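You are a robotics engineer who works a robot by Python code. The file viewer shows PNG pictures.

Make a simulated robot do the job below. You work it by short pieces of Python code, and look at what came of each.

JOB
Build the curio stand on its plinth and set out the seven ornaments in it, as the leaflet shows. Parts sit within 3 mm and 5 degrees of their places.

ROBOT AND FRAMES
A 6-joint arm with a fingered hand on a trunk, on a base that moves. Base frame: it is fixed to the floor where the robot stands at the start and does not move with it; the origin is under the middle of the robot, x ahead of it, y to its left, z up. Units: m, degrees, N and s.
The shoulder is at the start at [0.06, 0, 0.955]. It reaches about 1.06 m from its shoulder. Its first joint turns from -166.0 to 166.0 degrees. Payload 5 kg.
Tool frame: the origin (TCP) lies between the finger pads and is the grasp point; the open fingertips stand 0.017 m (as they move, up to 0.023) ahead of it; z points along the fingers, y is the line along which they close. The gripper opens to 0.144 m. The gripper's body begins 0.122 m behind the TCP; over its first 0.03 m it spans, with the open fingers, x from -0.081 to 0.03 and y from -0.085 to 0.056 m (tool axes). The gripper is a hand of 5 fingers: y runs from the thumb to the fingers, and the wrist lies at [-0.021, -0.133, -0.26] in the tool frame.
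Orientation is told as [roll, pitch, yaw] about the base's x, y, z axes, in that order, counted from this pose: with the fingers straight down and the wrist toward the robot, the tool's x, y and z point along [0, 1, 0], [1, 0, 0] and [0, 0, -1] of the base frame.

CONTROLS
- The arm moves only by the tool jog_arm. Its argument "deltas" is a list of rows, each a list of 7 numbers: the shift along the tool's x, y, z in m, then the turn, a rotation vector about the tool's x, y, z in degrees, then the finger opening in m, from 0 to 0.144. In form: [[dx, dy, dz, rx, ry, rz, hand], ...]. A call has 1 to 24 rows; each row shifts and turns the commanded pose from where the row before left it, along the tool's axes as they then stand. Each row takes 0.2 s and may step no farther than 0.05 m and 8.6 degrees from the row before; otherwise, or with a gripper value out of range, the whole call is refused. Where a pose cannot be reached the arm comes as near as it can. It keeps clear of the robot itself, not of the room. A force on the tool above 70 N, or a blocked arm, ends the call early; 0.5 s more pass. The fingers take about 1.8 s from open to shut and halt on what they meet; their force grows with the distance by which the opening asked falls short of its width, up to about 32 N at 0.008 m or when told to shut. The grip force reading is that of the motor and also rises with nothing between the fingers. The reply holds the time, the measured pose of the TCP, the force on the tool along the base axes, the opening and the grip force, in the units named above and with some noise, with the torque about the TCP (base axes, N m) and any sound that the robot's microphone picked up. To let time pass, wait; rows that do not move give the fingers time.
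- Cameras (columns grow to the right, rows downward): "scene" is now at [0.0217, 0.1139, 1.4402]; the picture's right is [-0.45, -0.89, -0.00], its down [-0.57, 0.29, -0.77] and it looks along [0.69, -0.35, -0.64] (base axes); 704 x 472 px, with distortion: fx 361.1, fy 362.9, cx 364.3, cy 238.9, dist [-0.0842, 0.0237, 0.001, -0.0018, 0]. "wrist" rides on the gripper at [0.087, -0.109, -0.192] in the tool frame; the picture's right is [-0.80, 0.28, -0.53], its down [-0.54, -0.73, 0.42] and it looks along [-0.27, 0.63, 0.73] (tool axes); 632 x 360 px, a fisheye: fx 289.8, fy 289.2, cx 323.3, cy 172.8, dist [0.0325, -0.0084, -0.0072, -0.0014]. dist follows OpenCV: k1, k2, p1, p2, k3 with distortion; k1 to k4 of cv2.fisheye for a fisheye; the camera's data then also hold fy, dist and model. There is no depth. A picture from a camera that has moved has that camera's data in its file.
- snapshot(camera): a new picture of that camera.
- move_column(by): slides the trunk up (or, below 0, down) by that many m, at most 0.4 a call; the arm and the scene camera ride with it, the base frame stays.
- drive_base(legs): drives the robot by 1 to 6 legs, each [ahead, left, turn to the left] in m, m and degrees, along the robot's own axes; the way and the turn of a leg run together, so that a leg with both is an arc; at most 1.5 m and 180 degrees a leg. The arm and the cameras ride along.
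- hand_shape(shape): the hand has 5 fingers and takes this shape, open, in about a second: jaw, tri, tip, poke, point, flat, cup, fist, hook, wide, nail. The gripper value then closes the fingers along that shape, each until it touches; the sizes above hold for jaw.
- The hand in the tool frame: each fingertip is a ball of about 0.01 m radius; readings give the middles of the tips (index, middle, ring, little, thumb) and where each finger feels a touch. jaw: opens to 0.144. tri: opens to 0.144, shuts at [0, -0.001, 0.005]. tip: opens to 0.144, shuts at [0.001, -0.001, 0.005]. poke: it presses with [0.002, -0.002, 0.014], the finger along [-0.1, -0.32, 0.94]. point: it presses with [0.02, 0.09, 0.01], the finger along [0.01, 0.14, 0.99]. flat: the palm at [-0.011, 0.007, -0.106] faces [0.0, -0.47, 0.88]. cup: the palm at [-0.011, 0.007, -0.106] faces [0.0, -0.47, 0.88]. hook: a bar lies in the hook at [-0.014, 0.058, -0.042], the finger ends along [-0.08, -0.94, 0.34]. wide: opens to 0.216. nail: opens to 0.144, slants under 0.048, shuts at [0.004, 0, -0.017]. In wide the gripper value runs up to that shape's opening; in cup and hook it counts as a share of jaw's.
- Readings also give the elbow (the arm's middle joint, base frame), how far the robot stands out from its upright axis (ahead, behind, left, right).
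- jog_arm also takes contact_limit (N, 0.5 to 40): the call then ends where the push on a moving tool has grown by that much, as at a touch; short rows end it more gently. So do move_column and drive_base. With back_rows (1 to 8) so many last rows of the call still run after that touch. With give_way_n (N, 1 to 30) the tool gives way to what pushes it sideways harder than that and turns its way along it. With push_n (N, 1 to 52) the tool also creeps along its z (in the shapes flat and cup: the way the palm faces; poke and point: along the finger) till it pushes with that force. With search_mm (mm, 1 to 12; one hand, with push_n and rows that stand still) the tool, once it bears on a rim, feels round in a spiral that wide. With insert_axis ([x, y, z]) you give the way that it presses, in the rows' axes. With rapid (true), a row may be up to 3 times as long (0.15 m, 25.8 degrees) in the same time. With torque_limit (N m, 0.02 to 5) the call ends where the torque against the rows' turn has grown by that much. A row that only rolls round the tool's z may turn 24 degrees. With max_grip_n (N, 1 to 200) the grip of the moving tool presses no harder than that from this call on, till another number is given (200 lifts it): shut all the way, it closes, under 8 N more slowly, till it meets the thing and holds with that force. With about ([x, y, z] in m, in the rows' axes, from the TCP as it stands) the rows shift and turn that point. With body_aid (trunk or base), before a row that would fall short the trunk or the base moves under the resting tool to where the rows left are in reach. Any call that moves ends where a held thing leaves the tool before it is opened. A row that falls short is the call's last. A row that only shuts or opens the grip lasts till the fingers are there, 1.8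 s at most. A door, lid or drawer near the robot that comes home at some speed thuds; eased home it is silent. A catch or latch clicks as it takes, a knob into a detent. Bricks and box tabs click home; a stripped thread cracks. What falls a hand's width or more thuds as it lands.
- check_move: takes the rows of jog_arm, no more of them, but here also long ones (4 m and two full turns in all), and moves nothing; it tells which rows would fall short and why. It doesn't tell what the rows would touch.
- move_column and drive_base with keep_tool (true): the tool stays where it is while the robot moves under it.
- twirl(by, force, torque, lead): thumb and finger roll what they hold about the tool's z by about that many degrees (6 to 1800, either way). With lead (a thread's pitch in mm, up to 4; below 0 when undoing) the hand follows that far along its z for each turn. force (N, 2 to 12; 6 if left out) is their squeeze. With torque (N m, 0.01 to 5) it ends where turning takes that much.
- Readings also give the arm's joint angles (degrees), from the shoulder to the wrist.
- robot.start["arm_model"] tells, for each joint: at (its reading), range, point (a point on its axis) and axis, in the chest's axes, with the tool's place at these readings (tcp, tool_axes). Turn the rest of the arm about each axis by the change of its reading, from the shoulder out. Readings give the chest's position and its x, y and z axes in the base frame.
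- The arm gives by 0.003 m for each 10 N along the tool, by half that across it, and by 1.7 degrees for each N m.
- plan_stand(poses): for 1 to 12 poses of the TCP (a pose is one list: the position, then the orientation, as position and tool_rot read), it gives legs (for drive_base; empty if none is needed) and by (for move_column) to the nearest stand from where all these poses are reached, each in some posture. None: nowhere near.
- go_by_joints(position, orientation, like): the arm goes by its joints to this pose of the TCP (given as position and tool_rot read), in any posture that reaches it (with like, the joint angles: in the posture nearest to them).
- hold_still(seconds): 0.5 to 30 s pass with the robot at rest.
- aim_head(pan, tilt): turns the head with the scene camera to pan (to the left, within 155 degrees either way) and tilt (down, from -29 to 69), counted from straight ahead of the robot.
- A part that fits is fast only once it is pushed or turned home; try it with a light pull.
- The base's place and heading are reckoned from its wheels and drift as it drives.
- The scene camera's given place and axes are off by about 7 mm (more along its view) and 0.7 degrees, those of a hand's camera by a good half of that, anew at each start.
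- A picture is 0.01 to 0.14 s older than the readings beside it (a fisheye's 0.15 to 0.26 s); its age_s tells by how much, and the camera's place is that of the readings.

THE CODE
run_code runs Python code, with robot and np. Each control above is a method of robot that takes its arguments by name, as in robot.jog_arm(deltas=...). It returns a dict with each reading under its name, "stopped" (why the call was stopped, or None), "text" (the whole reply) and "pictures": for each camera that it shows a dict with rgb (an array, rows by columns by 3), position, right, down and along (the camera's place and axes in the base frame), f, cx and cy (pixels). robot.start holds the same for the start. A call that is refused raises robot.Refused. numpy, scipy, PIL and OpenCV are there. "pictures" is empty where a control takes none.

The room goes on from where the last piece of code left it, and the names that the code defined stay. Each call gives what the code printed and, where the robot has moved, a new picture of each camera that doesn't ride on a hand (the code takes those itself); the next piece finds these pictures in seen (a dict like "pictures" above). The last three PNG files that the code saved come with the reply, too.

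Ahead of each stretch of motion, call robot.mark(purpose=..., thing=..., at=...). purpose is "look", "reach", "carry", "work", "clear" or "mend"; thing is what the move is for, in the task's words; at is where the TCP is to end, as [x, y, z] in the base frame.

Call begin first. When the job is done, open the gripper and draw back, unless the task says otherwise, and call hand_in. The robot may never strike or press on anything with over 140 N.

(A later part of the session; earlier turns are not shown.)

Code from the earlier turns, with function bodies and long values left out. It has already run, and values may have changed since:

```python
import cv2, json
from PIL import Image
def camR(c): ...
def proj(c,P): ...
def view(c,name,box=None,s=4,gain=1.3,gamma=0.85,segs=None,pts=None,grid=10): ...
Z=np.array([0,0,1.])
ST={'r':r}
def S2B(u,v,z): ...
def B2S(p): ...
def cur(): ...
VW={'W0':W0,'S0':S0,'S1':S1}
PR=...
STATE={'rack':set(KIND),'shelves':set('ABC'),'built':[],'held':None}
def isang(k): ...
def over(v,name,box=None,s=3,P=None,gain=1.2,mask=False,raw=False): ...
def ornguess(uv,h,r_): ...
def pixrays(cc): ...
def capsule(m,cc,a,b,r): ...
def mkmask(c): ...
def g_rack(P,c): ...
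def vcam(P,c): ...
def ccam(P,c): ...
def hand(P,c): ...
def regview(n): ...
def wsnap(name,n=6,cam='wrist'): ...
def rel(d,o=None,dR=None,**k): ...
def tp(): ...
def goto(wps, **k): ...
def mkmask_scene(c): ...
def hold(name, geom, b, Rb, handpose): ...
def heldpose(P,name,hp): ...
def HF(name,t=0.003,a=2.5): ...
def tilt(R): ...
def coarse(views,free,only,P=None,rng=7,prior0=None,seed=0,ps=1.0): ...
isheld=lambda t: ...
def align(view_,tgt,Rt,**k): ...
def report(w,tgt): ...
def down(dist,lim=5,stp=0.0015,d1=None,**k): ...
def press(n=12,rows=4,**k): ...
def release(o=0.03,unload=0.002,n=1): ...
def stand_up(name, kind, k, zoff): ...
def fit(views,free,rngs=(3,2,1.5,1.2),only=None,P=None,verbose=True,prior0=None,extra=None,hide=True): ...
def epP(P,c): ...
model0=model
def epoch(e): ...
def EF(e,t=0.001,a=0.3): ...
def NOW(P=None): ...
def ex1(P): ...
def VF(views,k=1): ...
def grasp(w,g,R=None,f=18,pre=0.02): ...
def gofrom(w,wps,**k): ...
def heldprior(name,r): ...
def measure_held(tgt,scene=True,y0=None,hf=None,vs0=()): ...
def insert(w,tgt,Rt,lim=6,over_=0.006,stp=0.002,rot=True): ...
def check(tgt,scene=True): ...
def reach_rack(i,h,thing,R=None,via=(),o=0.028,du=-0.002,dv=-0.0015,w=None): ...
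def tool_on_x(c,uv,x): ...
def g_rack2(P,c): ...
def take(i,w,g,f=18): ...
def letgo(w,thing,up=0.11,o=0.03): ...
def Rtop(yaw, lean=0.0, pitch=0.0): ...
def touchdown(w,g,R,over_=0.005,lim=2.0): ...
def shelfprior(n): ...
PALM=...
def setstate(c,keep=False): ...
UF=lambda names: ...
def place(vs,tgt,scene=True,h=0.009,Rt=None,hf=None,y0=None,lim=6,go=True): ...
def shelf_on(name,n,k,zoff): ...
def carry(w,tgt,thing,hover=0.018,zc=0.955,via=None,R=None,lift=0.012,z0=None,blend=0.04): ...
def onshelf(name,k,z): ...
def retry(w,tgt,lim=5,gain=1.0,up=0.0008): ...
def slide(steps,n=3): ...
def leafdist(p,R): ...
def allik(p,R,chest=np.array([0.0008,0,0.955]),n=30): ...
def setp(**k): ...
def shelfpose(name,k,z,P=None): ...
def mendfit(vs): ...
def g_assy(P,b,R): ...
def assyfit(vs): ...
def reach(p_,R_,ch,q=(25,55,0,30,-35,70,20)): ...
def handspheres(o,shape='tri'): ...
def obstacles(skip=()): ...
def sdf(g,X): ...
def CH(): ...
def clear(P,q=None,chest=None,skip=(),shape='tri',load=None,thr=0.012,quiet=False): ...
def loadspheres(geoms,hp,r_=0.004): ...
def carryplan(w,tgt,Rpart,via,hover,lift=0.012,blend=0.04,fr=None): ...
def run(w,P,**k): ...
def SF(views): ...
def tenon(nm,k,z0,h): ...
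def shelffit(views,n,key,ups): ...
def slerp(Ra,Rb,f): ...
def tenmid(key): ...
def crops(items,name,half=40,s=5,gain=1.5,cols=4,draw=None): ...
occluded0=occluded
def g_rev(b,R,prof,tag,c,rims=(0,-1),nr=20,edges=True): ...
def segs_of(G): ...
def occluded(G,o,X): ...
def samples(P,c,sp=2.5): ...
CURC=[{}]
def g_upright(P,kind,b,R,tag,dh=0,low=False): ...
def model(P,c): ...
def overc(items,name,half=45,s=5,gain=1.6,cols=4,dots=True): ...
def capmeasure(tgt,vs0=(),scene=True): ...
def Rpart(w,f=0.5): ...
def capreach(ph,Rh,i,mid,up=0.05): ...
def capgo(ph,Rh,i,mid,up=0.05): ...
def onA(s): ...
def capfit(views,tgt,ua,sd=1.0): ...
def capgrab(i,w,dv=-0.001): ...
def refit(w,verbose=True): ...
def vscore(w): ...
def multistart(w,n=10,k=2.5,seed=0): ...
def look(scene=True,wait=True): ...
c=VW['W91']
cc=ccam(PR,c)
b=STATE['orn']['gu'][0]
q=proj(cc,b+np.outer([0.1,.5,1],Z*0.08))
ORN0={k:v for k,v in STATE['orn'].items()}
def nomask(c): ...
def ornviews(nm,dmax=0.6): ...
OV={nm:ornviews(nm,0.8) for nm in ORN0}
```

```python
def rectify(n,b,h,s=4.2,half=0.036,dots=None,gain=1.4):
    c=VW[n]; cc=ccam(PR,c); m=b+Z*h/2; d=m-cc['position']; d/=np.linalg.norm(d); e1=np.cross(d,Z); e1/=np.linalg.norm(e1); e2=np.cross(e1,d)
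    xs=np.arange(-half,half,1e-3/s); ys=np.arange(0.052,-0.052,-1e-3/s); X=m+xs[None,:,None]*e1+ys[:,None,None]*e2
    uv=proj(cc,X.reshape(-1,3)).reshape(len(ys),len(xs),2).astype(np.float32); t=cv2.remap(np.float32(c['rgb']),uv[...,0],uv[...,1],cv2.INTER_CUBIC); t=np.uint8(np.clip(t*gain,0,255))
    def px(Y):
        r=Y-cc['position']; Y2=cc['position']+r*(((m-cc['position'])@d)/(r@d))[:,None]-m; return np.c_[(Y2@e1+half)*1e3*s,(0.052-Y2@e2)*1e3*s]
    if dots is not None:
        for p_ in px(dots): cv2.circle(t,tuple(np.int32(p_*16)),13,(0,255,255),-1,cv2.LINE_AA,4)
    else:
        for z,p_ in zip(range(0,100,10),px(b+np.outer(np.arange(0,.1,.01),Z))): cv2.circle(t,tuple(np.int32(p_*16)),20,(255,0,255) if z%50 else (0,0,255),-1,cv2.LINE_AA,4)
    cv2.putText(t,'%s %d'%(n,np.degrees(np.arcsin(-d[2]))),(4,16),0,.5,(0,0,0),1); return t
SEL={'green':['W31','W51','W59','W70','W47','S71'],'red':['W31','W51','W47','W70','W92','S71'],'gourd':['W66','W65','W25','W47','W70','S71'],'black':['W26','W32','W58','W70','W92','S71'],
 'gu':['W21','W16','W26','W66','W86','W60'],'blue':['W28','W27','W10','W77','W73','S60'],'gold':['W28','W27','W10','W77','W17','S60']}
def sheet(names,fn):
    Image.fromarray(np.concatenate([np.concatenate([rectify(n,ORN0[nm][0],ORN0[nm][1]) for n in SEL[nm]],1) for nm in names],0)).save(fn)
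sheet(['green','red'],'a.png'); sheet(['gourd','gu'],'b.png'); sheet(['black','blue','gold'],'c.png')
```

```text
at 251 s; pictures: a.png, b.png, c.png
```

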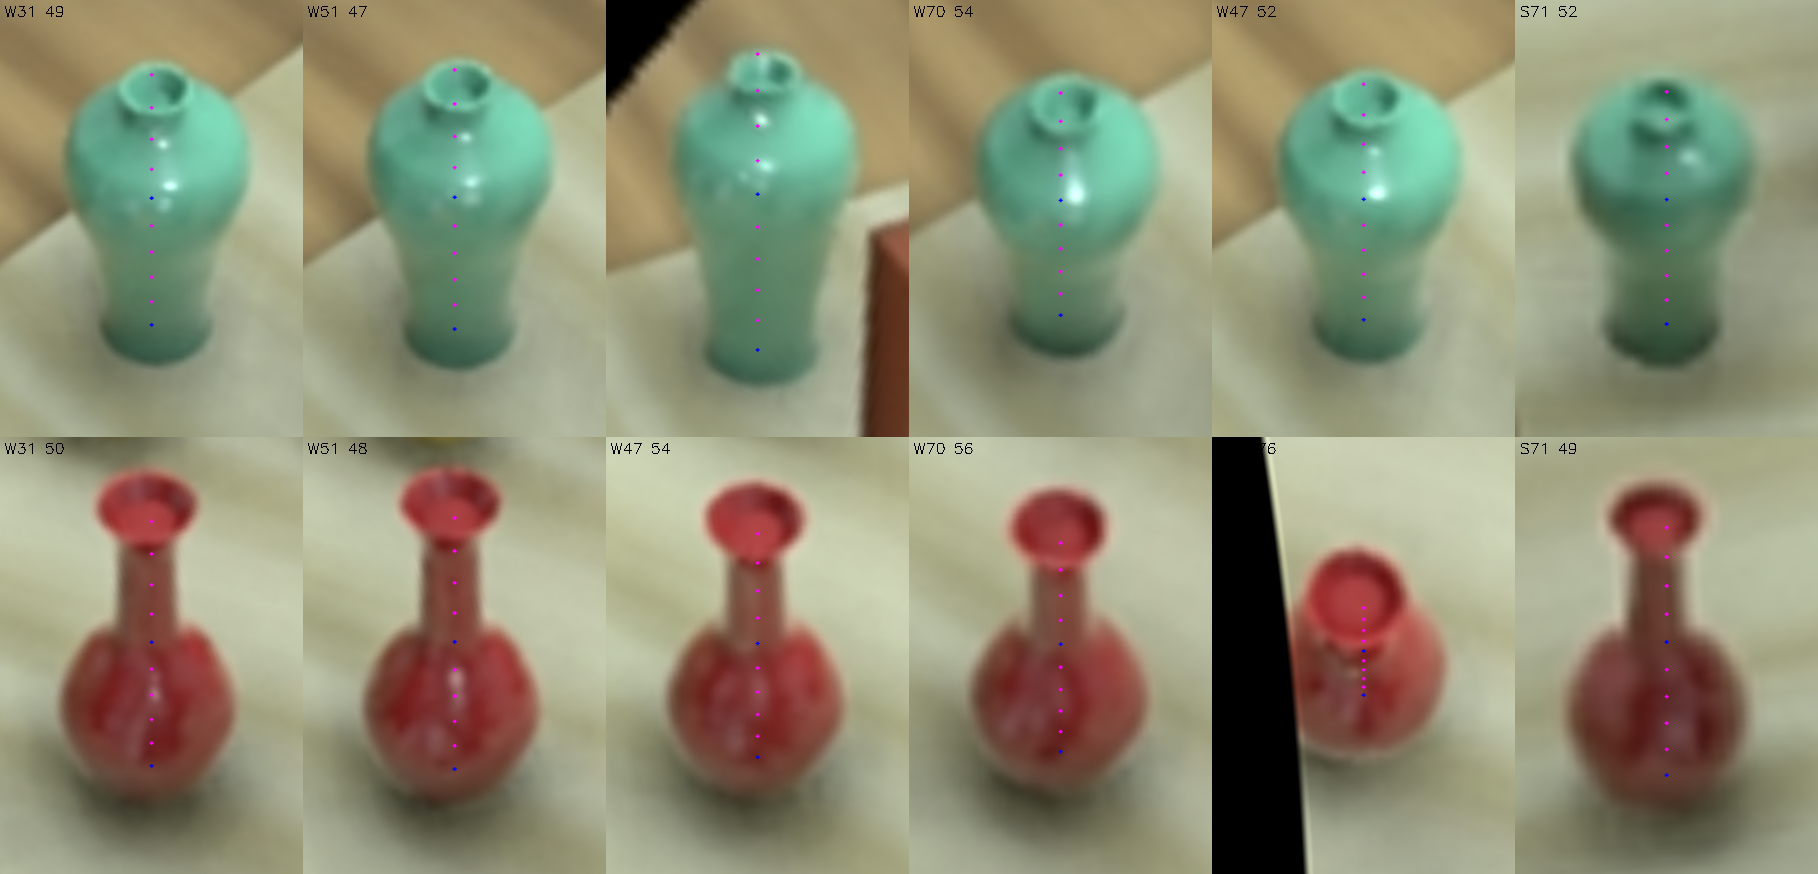

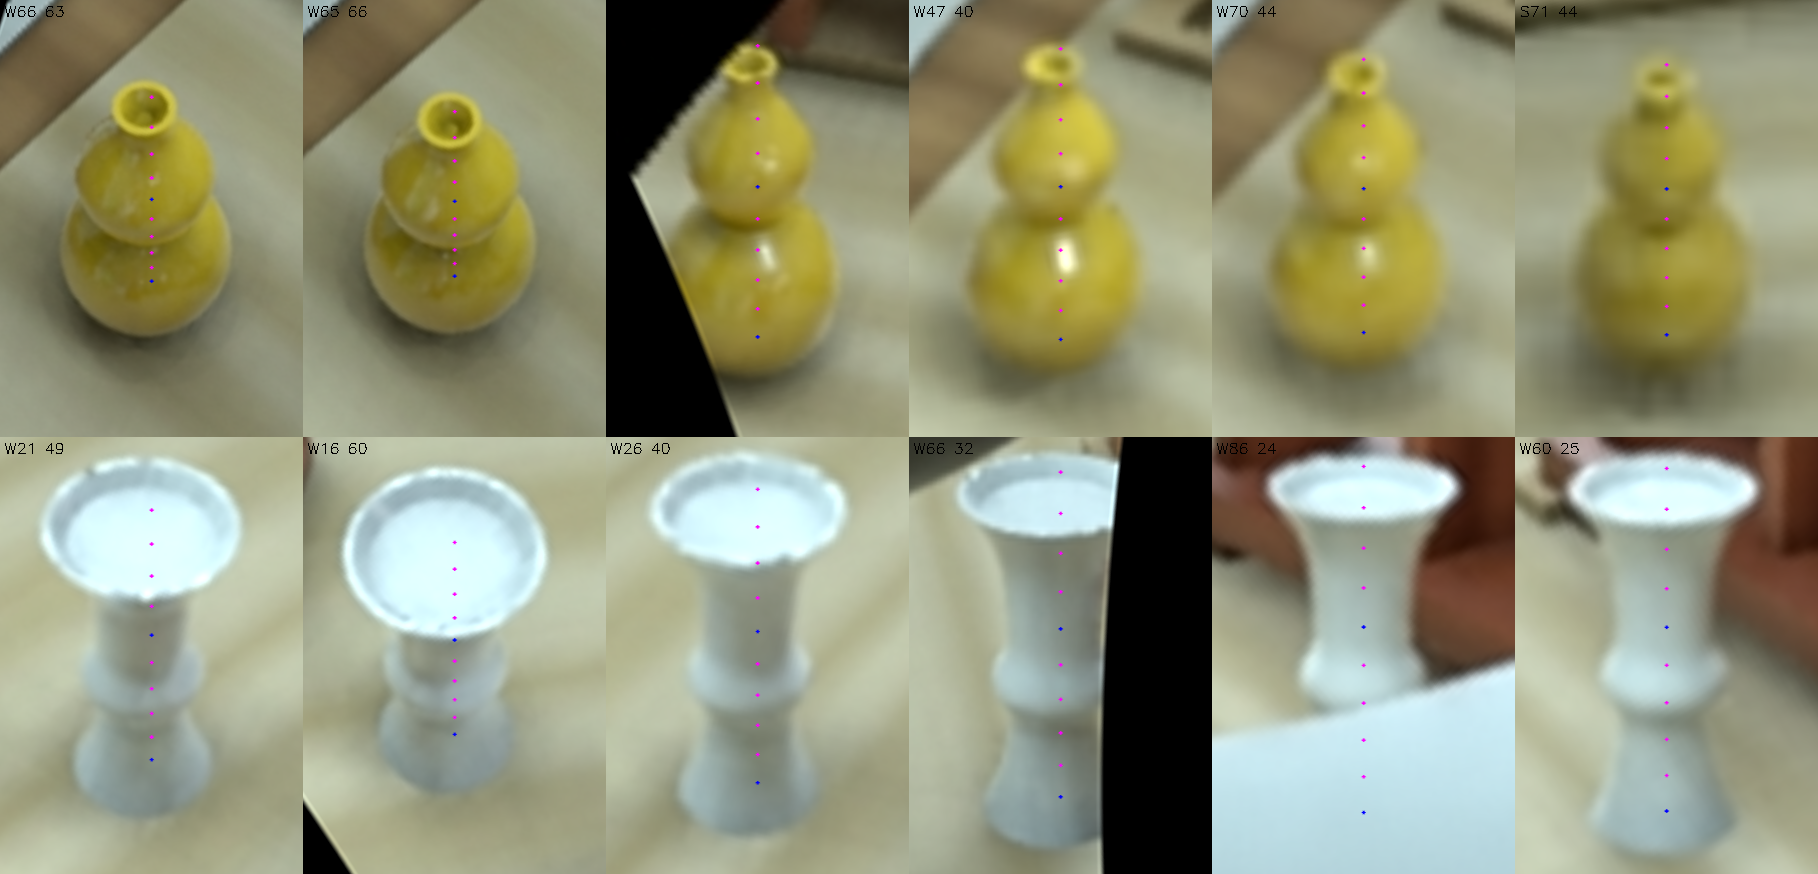

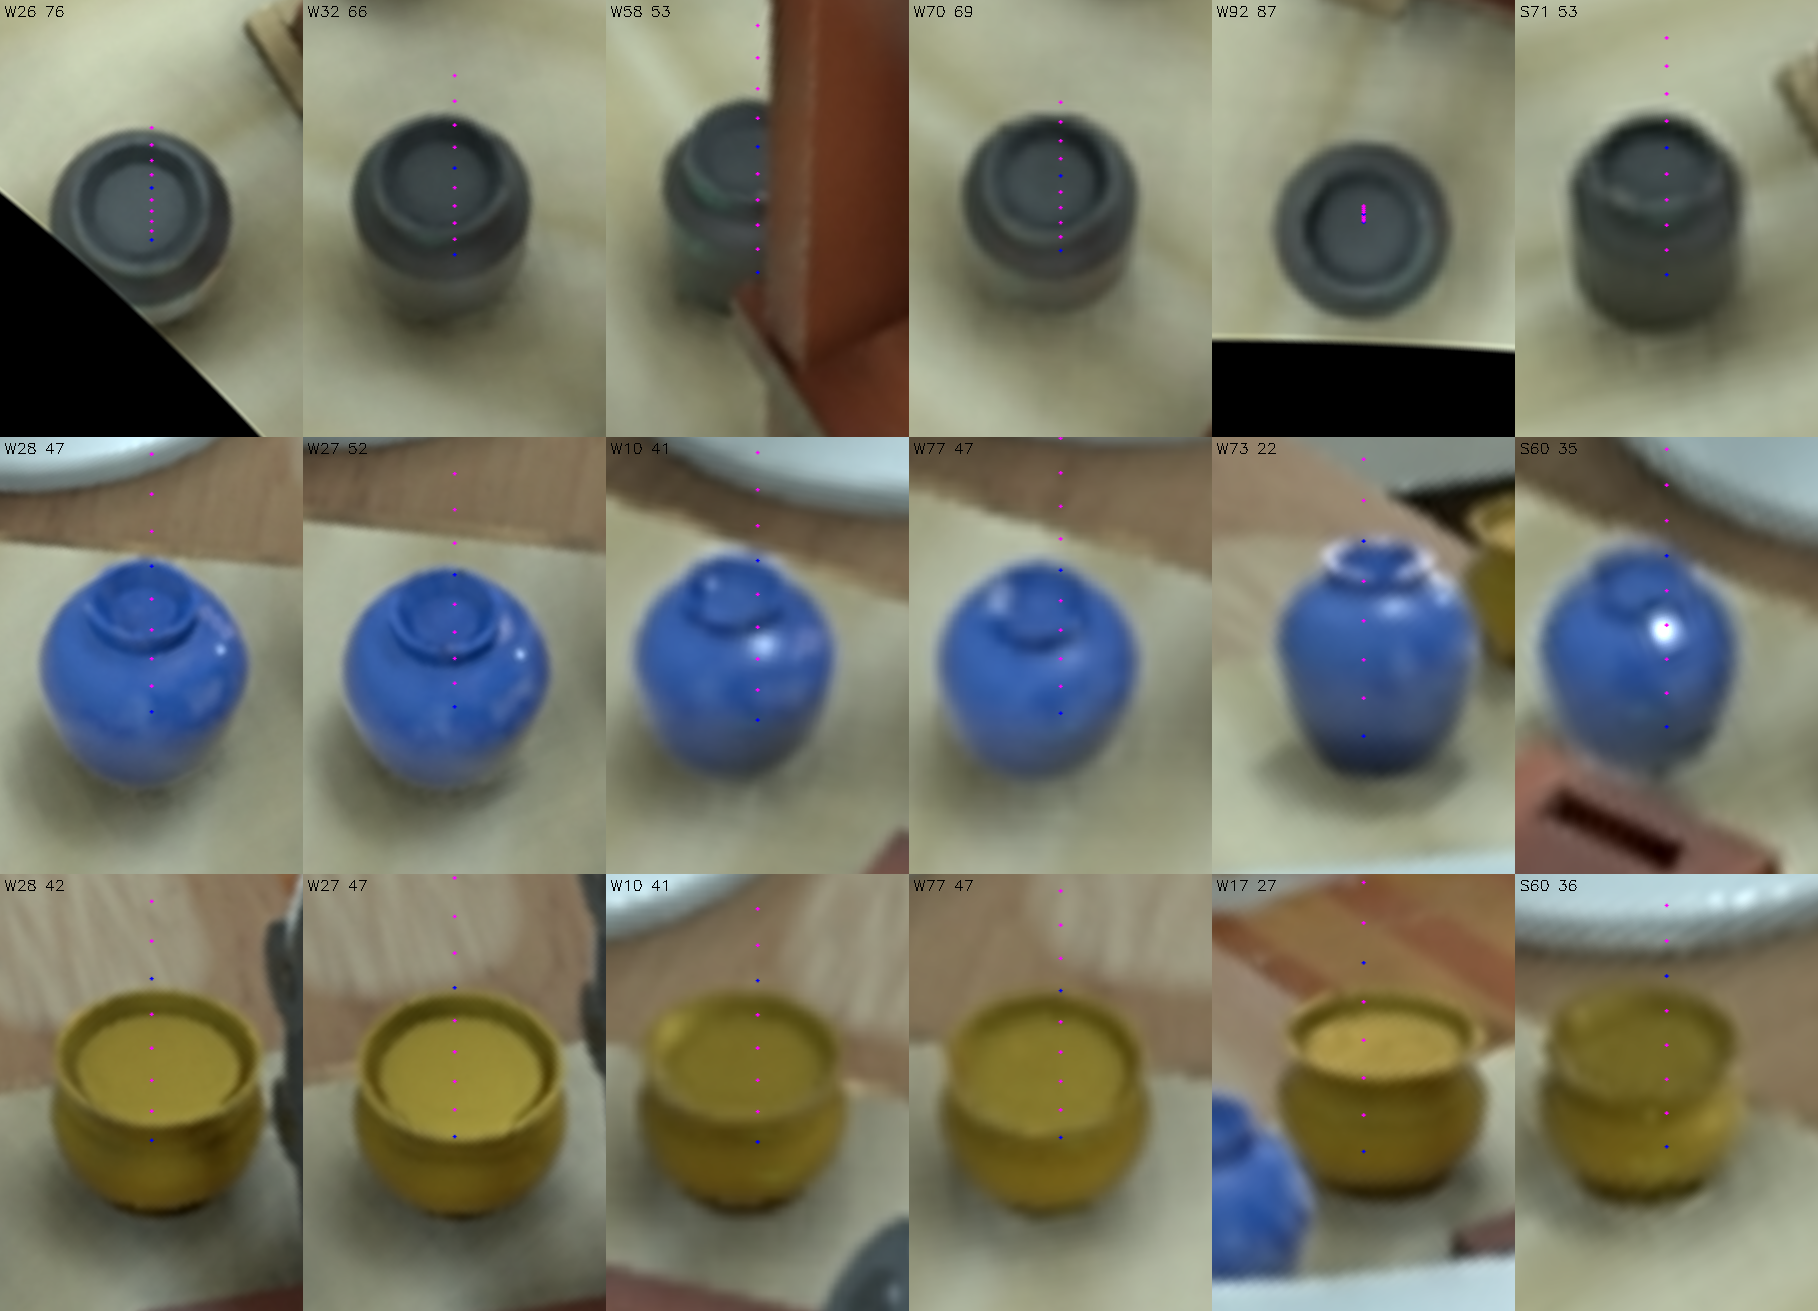

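```python
from scipy.interpolate import PchipInterpolator
PROF={'green':[(0,14),(4,14),(10,13.2),(20,13.5),(32,15.2),(44,18),(54,20.5),(62,21),(69,19),(74,13),(77,7.5),(80,6.5),(85,7.8)],
'red':[(0,12),(5,14),(12,18),(22,20.8),(32,18.5),(42,12.5),(50,7.5),(58,6.5),(80,6.3),(87,7.5),(93,10.5)],
'gourd':[(0,11),(6,16),(14,20),(21,20.7),(30,18),(38,12),(43,9.5),(49,11.5),(57,14.5),(64,13),(71,8.5),(77,5),(81,5),(85,6.3)],
'gu':[(0,17.5),(8,15),(18,12),(28,11),(32,12.5),(37,14.5),(42,12.5),(46,11),(58,11.2),(70,13.5),(79,17.5),(85,22)],
'black':[(0,19),(10,20),(25,20.5),(35,20.5),(40,17),(42,14.5),(45,15)],
'blue':[(0,14.5),(8,18),(18,21.8),(28,23.5),(36,21.5),(41,15),(44,11.5),(48,12)],
'gold':[(0,15),(4,18),(10,22.5),(17,24.5),(24,22.5),(28,21),(33,23)]}
OFF={'green':(0.001,-0.001),'red':(0.001,0.001),'gourd':(0.001,0.001),'gu':(-0.001,0.002),'black':(-0.001,0.002),'blue':(-0.002,0.003),'gold':(-0.004,0.001)}
for nm,pr in PROF.items():
    PR[nm+'H']=pr[-1][0]*1e-3; s=B2S(ORN0[nm][0]); PR[nm+'u']=s[0]; PR[nm+'v']=s[1]
    for i,(z,r_) in enumerate(pr): PR[nm+'r%d'%i]=r_*1e-3
def oprof(P,nm):
    z=np.array([p[0] for p in PROF[nm]],float); z=z/z[-1]*P[nm+'H']; r_=np.array([P[nm+'r%d'%i] for i in range(len(z))])
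    zz=np.sort(np.r_[z,(z[1:]+z[:-1])/2]); rm=(r_[1:]+r_[:-1])/2
    sl=np.gradient(r_,z); rm=rm+np.diff(z)*(sl[:-1]-sl[1:])/8; rr=np.empty(len(zz)); rr[::2]=r_; rr[1::2]=rm
    return np.c_[zz,rr]
def g_orn(P,nm,b,R,tag): return [g_rev(b,R,oprof(P,nm),tag,CURC[0],nr=20)]
def ornpos(P,nm): return S2B(P[nm+'u'],P[nm+'v'],P['zm'])
ONLY=[None]
def model(P,c):
    CURC[0]=c; P=epP(P,c)
    if ONLY[0]: return g_orn(P,ONLY[0],ornpos(P,ONLY[0]),np.eye(3),ONLY[0])
    G=model0(P,c)
    for nm in sorted(c['state'].get('mat',())): G+=g_orn(P,nm,ornpos(P,nm),np.eye(3),nm)
    return G
def ornfit(nm,views,shape=True,rngs=(4,3,2,1.5,1.2)):
    sv={v:VW[v]['mask'] for v in views}
    for v in views: VW[v]['mask']=nomask(VW[v]) if nm not in ('black','gu','blue') else border(VW[v])
    ONLY[0]=nm
    try:
        fr={nm+'u':.004,nm+'v':.004}; coarse(views,fr,lambda t:True,rng=9,ps=0.3); fit(views,fr,rngs=(3,2),verbose=False)
        if shape:
            fr.update({nm+'H':.004,**{nm+'r%d'%i:.0015 for i in range(len(PROF[nm]))}}); p0={nm+'r%d'%i:p[1]*1e-3 for i,p in enumerate(PROF[nm])}
            fit(views,fr,rngs=(2.5,2,1.5,1.2),prior0=p0)
    finally:
        ONLY[0]=None
        for v in views: VW[v]['mask']=sv[v]
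def border(c):
    m=np.zeros_like(c['mask']); m[:3]=m[-3:]=1; m[:,:3]=m[:,-3:]=1
    if c['model']=='fisheye': yy,xx=np.mgrid[:360,:632]; m[np.hypot(xx-323,yy-173)>305]=1; cv2.fillPoly(m,[PALM],1)
    return m
SEL={'green':['W31','W51','W59','W70','W47','S71'],'red':['W31','W51','W47','W70','W92','S71'],'gourd':['W66','W65','W25','W47','W70','S71'],'black':['W26','W32','W51','W70','W92','S71'],
 'gu':['W21','W16','W26','W66','W91','W60'],'blue':['W28','W27','W10','W77','W73','S60'],'gold':['W28','W27','W10','W77','W15','S60']}
for nm in PROF: ornfit(nm,SEL[nm])
def orndots(n,nm,b=None,R=None):
    c=VW[n]; CURC[0]=c; g=g_orn(PR,nm,ornpos(PR,nm) if b is None else b,np.eye(3) if R is None else R,nm)[0]; S=g[6][g[7]]; X=S.mean(1); return X[~occluded([g],ccam(PR,c)['position'],X)]
def sheet(names,fn):
    Image.fromarray(np.concatenate([np.concatenate([rectify(n,ornpos(PR,nm),PR[nm+'H'],dots=orndots(n,nm)) for n in SEL[nm]],1) for nm in names],0)).save(fn)
sheet(['green','red'],'a.png'); sheet(['gourd','gu'],'b.png'); sheet(['black','blue','gold'],'c.png')
```

```text
coarse n 388 score 393.9 (was 340.3) greenu 588.3, greenv 19.1
W31:69/0.30 W51:68/0.31 W59:38/0.30 W70:66/0.33 W47:63/0.29 S71:67/0.19 extra  greenu 588.4±0.1, greenv 19.1±0.1, greenH 83.1±0.2, greenr0 14.6±0.1, greenr1 13.3±0.3, greenr2 12.7±0.3, greenr3 13.7±0.3, greenr4 14.8±0.3, greenr5 17.3±0.2, greenr6 20.3±0.2, greenr7 21.6±0.3, greenr8 20.2±0.3, greenr9 13.0±1.5, greenr10 7.6±1.5, greenr11 5.6±0.3, greenr12 7.0±0.1
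coarse n 354 score 428.8 (was 348.7) redu 632.7, redv -58.6
W31:60/0.16 W51:62/0.25 W47:61/0.24 W70:54/0.32 W92:23/0.74 S71:59/0.13 extra  redu 633.8±0.2, redv -58.1±0.1, redH 91.6±0.2, redr0 13.4±0.6, redr1 16.2±0.4, redr2 18.5±0.3, redr3 22.0±0.2, redr4 19.5±0.2, redr5 15.1±0.3, redr6 7.9±0.2, redr7 7.1±0.1, redr8 6.4±0.1, redr9 7.3±0.2, redr10 10.2±0.1
coarse n 321 score 259.2 (was 211.1) gourdu 758.7, gourdv 5.7
W66:34/0.22 W65:31/0.31 W25:13/0.45 W47:61/0.41 W70:60/0.44 S71:61/0.38 extra  gourdu 758.5±0.1, gourdv 5.7±0.1, gourdH 84.9±0.3, gourdr0 11.0±1.5, gourdr1 16.2±0.7, gourdr2 19.8±0.4, gourdr3 20.3±0.4, gourdr4 19.5±0.3, gourdr5 14.4±0.6, gourdr6 10.9±1.0, gourdr7 11.0±0.5, gourdr8 14.5±0.2, gourdr9 13.6±0.3, gourdr10 8.9±0.5, gourdr11 5.5±0.4, gourdr12 4.9±0.2, gourdr13 6.1±0.0
coarse n 535 score 490.6 (was 351.5) guu 640.4, guv -308.4
W21:93/0.23 W16:62/0.19 W26:81/0.24 W66:53/0.29 W91:39/0.27 W60:74/0.35 extra  guu 639.9±0.1, guv -307.9±0.1, guH 86.2±0.1, gur0 18.0±0.1, gur1 15.1±0.5, gur2 10.6±0.5, gur3 10.8±0.3, gur4 13.0±0.4, gur5 14.9±0.3, gur6 14.2±0.3, gur7 10.9±0.4, gur8 11.0±0.3, gur9 12.9±0.2, gur10 17.3±0.2, gur11 21.3±0.0
coarse n 317 score 251.7 (was 168.9) blacku 545.1, blackv -105.3
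W26:47/0.43 W32:34/0.60 W51:37/0.50 W70:37/0.60 W92:11/0.58 S71:46/0.38 extra  blacku 545.4±0.1, blackv -104.8±0.1, blackH 43.6±0.4, blackr0 19.0±0.2, blackr1 20.0±0.2, blackr2 21.2±0.3, blackr3 19.0±0.2, blackr4 17.4±0.5, blackr5 14.6±0.5, blackr6 15.1±0.1
coarse n 333 score 277.1 (was 136.4) blueu 666.2, bluev -670.6
W28:44/0.29 W27:30/0.39 W10:41/0.37 W77:44/0.58 W73:57/0.36 S60:49/0.40 extra  blueu 665.9±0.1, bluev -670.5±0.2, blueH 48.0±0.2, bluer0 14.0±0.3, bluer1 18.9±0.3, bluer2 21.3±0.2, bluer3 23.6±0.2, bluer4 21.0±0.2, bluer5 15.0±0.7, bluer6 11.5±0.4, bluer7 11.9±0.1
coarse n 362 score 294.8 (was 110.3) goldu 596.9, goldv -705.8
W28:67/0.36 W27:64/0.35 W10:46/0.52 W77:44/0.56 W15:51/0.32 S60:50/0.23 extra  goldu 596.8±0.1, goldv -702.7±0.2, goldH 36.0±0.2, goldr0 16.2±0.2, goldr1 19.5±0.3, goldr2 22.5±0.3, goldr3 24.6±0.2, goldr4 23.2±0.3, goldr5 21.8±0.3, goldr6 22.2±0.1
at 251 s; pictures: a.png, b.png, c.png
```

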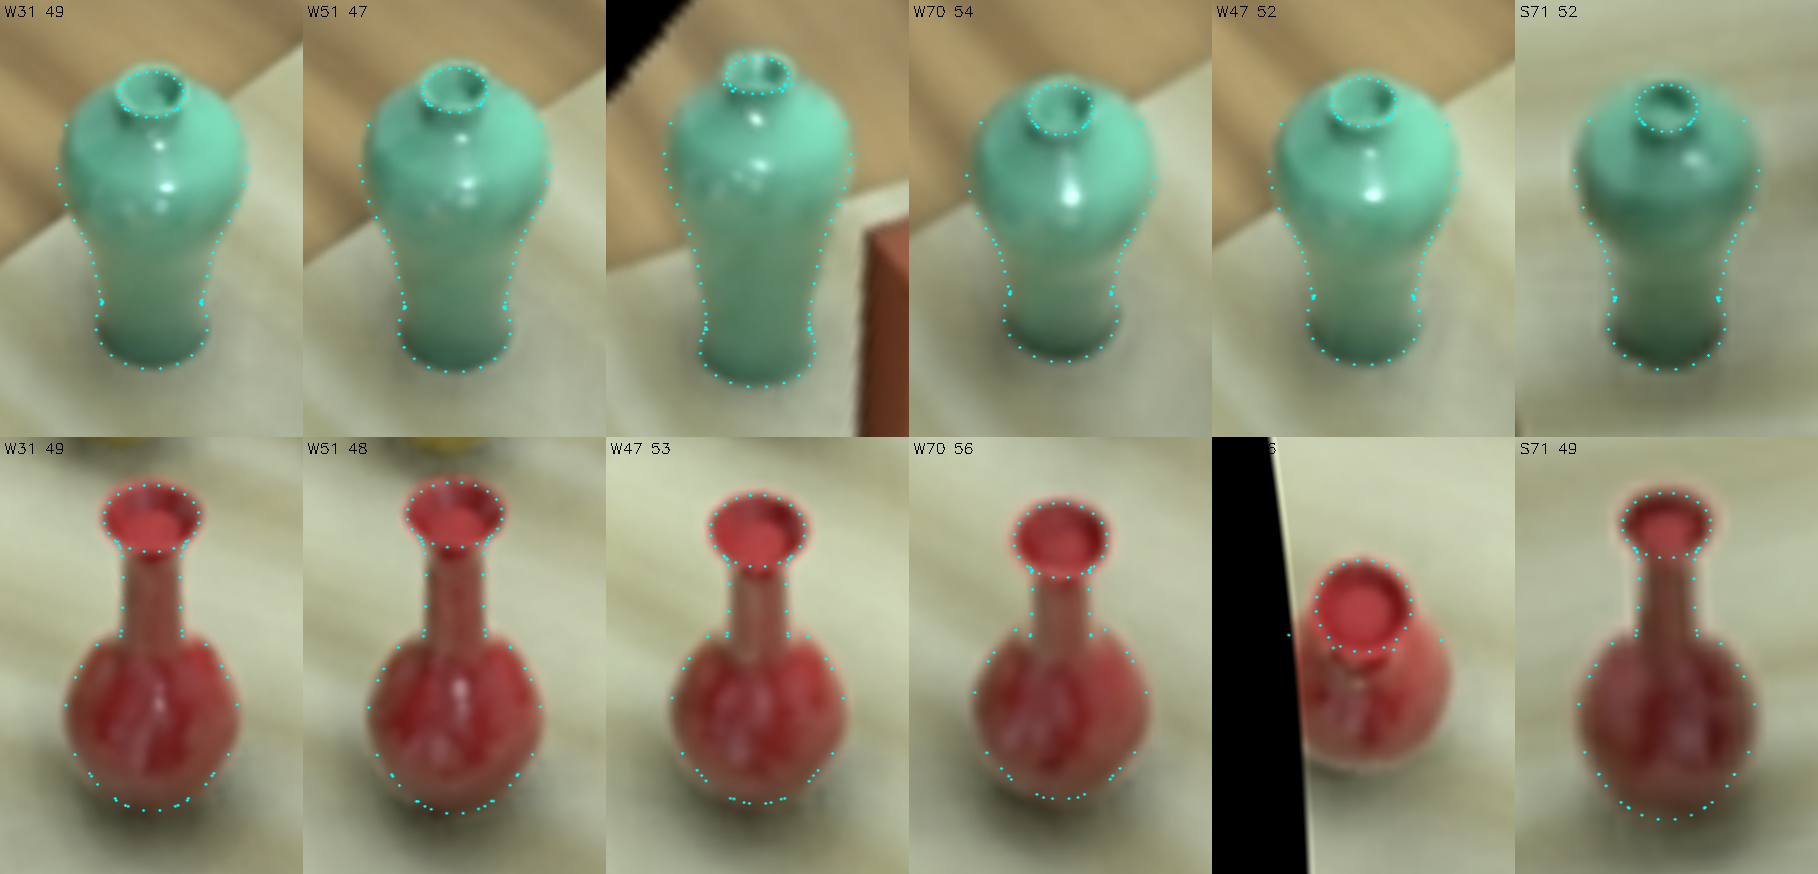

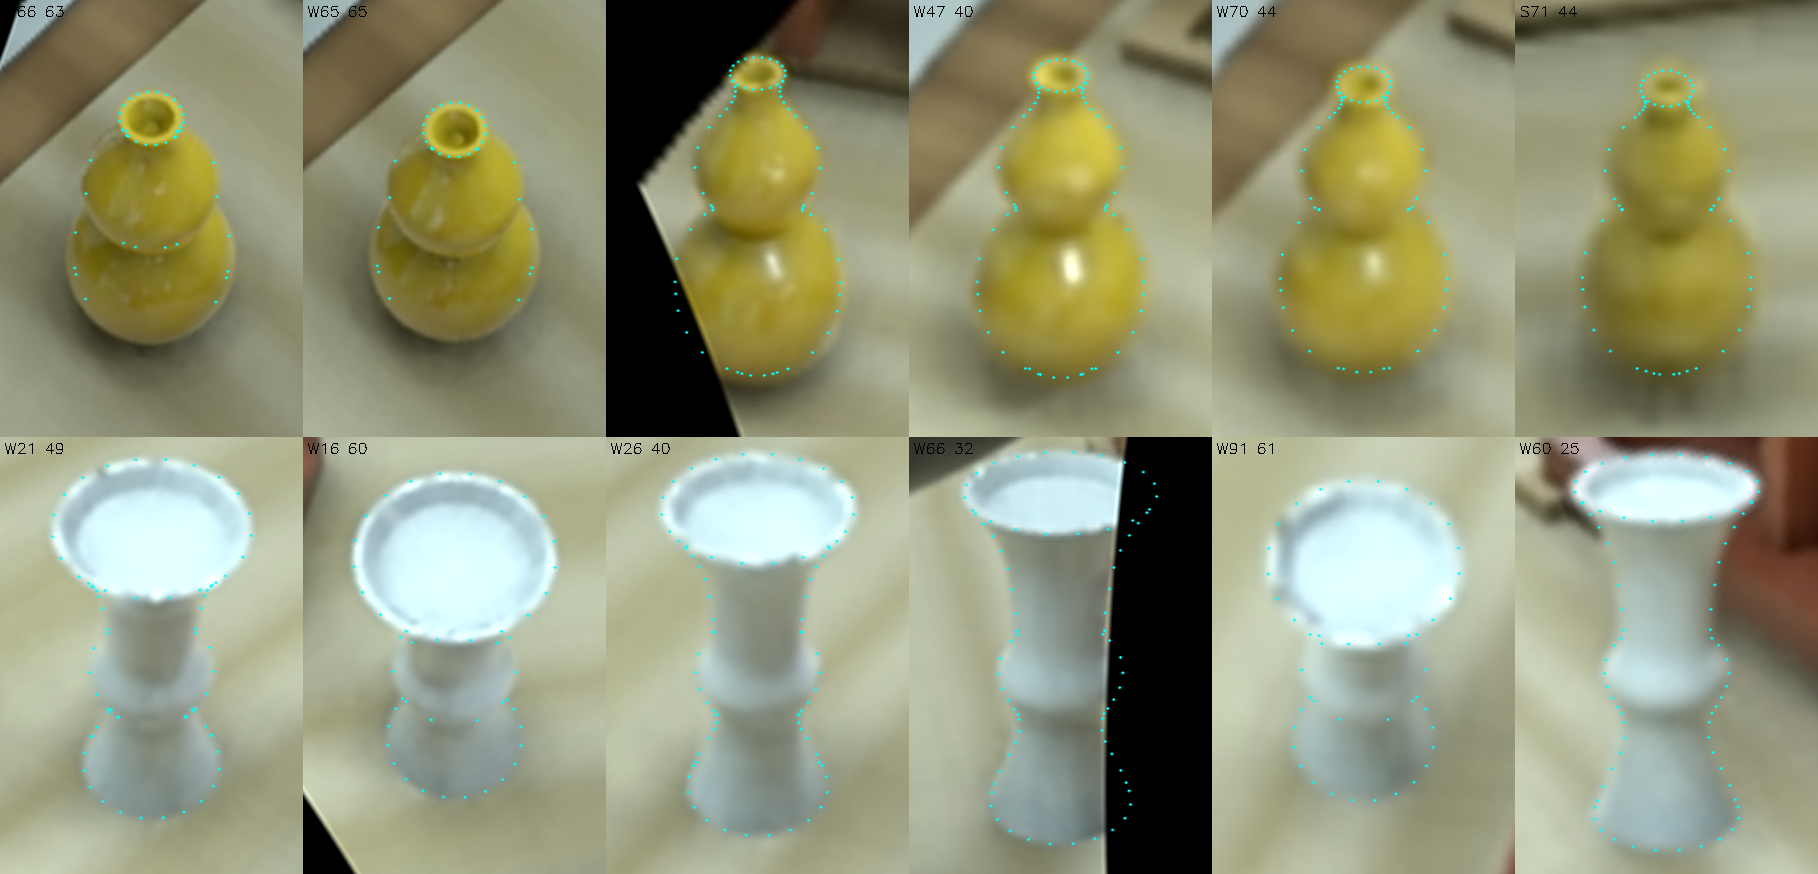

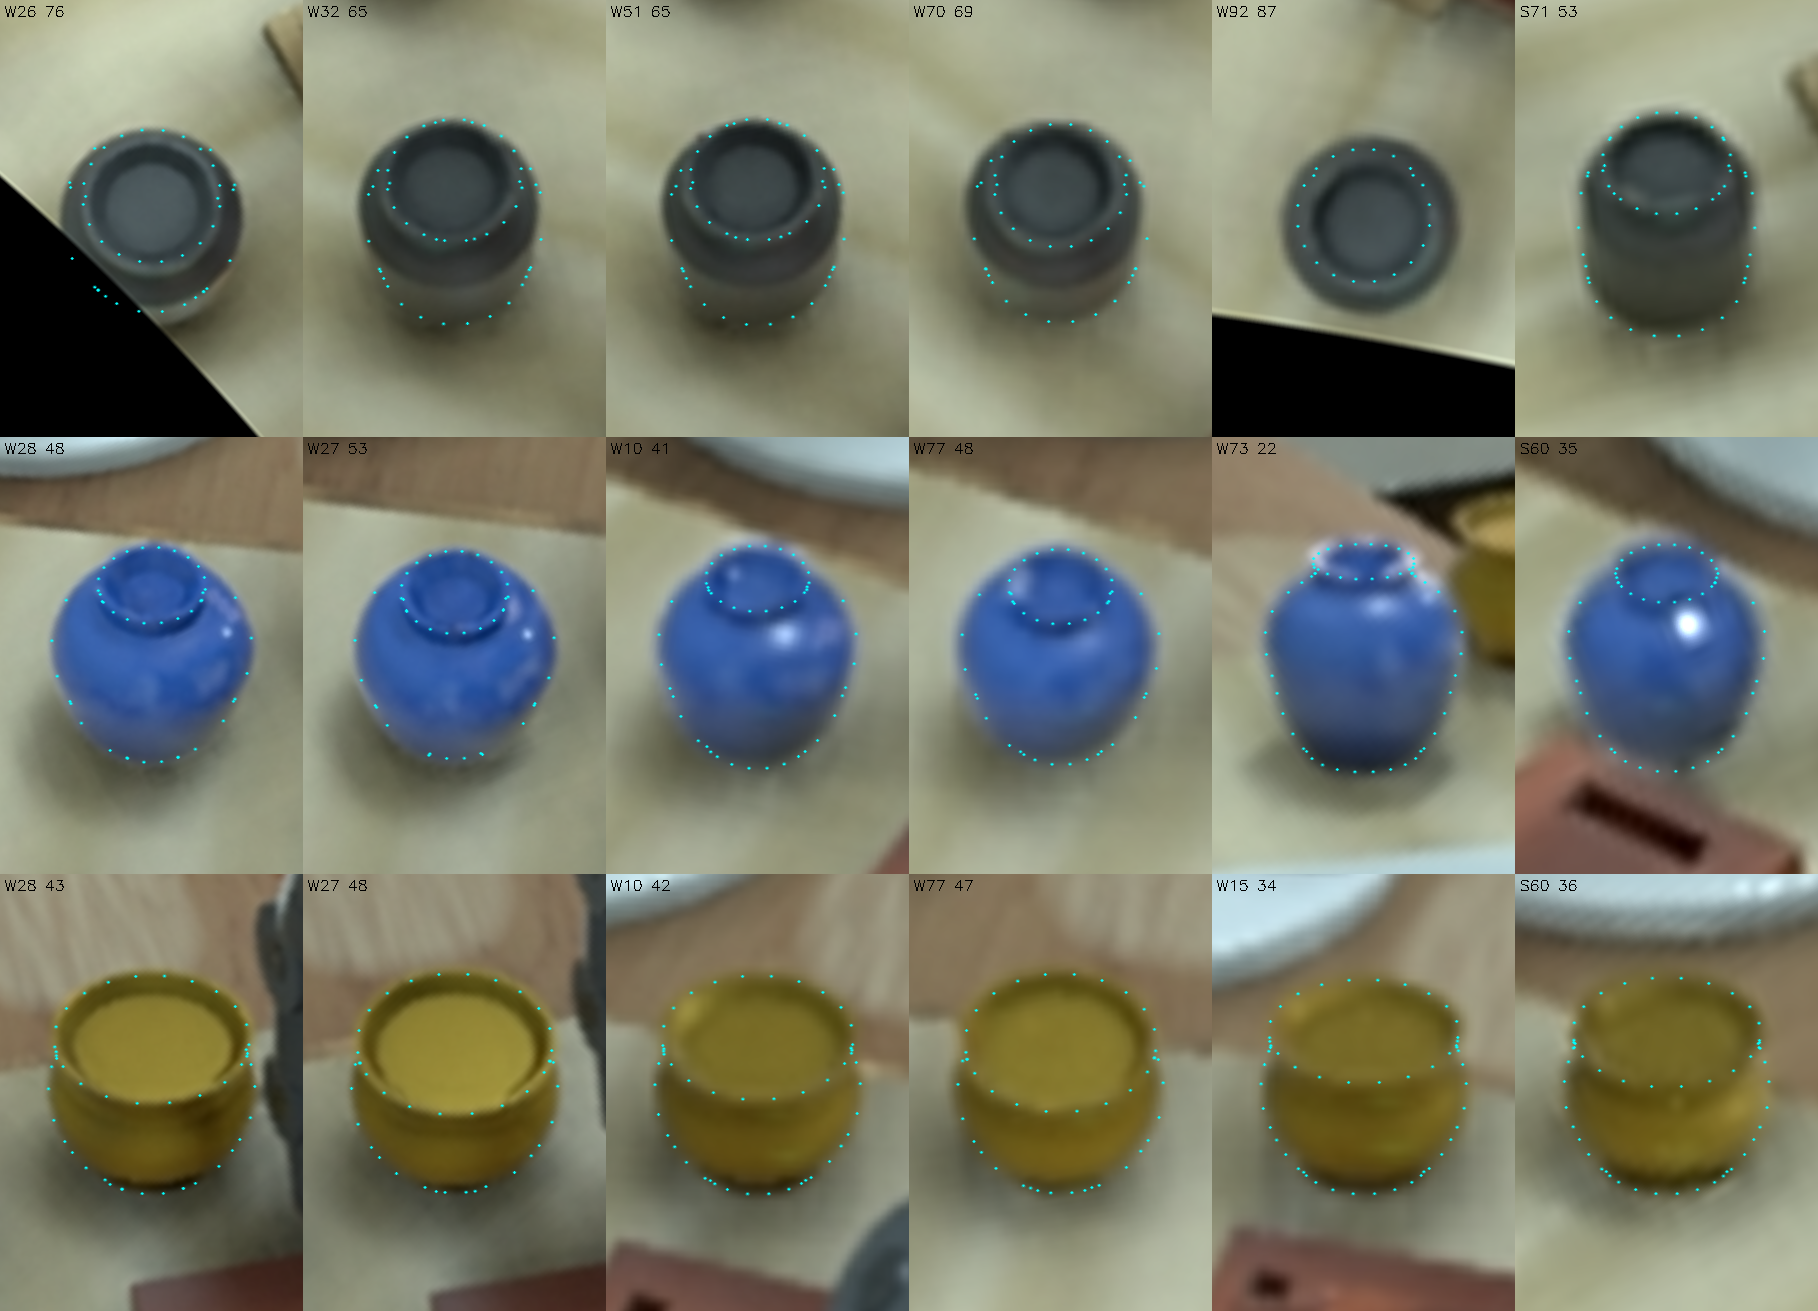

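```python
def handover(v,o,box,s,gain=1.5,shape='tip',hs=None):
    c=VW[v]; cc=ccam(PR,c); p,R=hand(PR,VW[c.get('hv',v)]); nm,S=(hs or handspheres)(o,shape); view(c,'t.png',box,s,gain,grid=0); im=np.array(Image.open('t.png')); b0=np.int32(box[:2])
    for grp,col in (('index',(0,255,255)),('thumb',(255,255,0)),('middle',(255,0,255)),('ring',(0,255,0)),('little',(255,128,0)),('palm',(255,0,0))):
        m=np.zeros(im.shape[:2],np.uint8)
        for n_,sp in zip(nm,S):
            if not n_.startswith(grp): continue
            X=p+R@sp[:3]; d=X-cc['position']; d/=np.linalg.norm(d); e1=np.cross(d,[.3,.5,.8]); e1/=np.linalg.norm(e1); e2=np.cross(d,e1); a=np.linspace(0,6.283,24)
            q=(proj(cc,X+sp[3]*(np.outer(np.cos(a),e1)+np.outer(np.sin(a),e2)))-b0+.5)*s; cv2.fillPoly(m,[np.int32(q)],1)
        for cn in cv2.findContours(m,cv2.RETR_EXTERNAL,cv2.CHAIN_APPROX_NONE)[0]: cv2.polylines(im,[cn],True,col,1,cv2.LINE_AA)
    return im
def tipo(v): t=VW[v]['r']['fingertips']; return t[0][1]-t[4][1]-0.021
for v in ('W72','W74','W71','W91'): print(v,VW[v]['r']['fingertips'])
Image.fromarray(np.concatenate([handover(v,tipo(v),(280,80,480,320),4,1.6) for v in ('W72','W74')],1)).save('a.png')
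Image.fromarray(np.concatenate([handover('S71',tipo('W71'),(480,170,600,300),7,1.8),handover('S82',tipo('W82'),(510,190,630,320),7,1.8)],1)).save('b.png')
print(robot.hold_still.__doc__, {k:v for k,v in ST['r'].items() if k not in('pictures','text')})
```

```text
W72 [[0.0001, 0.0241, 0.0056], [-0.012, -0.0054, -0.0669], [-0.0361, -0.0098, -0.0787], [-0.0519, -0.0118, -0.0874], [0.0, -0.026, 0.0036]]
W74 [[0.0029, 0.0121, 0.0044], [-0.0117, -0.0045, -0.0826], [-0.0354, -0.0066, -0.0925], [-0.0529, -0.0064, -0.0996], [0.0002, -0.0179, 0.0044]]
W71 [[0.0007, 0.0806, 0.0039], [-0.0129, -0.0056, -0.0605], [-0.0355, -0.0096, -0.0783], [-0.0519, -0.0118, -0.0874], [-0.0003, -0.0826, 0.0031]]
W91 [[0.0013, 0.0123, 0.0051], [-0.0114, -0.0033, -0.0839], [-0.0365, -0.007, -0.0926], [-0.0525, -0.0082, -0.0998], [-0.0009, -0.0172, 0.0033]]
None {'stopped': None, 'clock': 250.8, 'position': [0.5449, -0.141, 1.0887], 'tool_rot': [24.1, 2.6, -87.1], 'contact_force': [0.2, -0.3, 1.4], 'mean force': [-0.22, -0.57, 1.34], 'torque': [-0.03, 0.0, 0.04], 'opening': 0.0122, 'gripper_force': 14.7, 'shape': 'tip', 'fingertips': [[0.0004, 0.0136, 0.0052], [-0.0114, -0.0033, -0.0839], [-0.0365, -0.007, -0.0926], [-0.0518, -0.0077, -0.1011], [0.0012, -0.016, 0.0029]], 'touch': [[0.002, 0.0063, 0.005], None, None, None, [-0.0004, -0.0078, 0.0043]], 'joint angles': [4.2, -11.5, 0.0, 127.3, -60.4, 54.7, 104.3], 'elbow': [0.0269, 0.002, 1.4697], 'trunk travel left (down, up)': [-0.523, 0.067], 'robot x, y, heading': [0.0013, -0.0006, 0.0], 'stands out': [0.563, 0.319, 0.319, 0.319], 'chest position': [-0.0002, 0.0017, 1.1132], 'chest axes': [[1.0, 0.0, -0.0003], [0.0, 1.0, -0.0002], [0.0003, 0.0002, 1.0]], 'head pan, tilt': [-7.9, 36.0]}
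at 251 s; pictures: a.png, t.png, b.png
```

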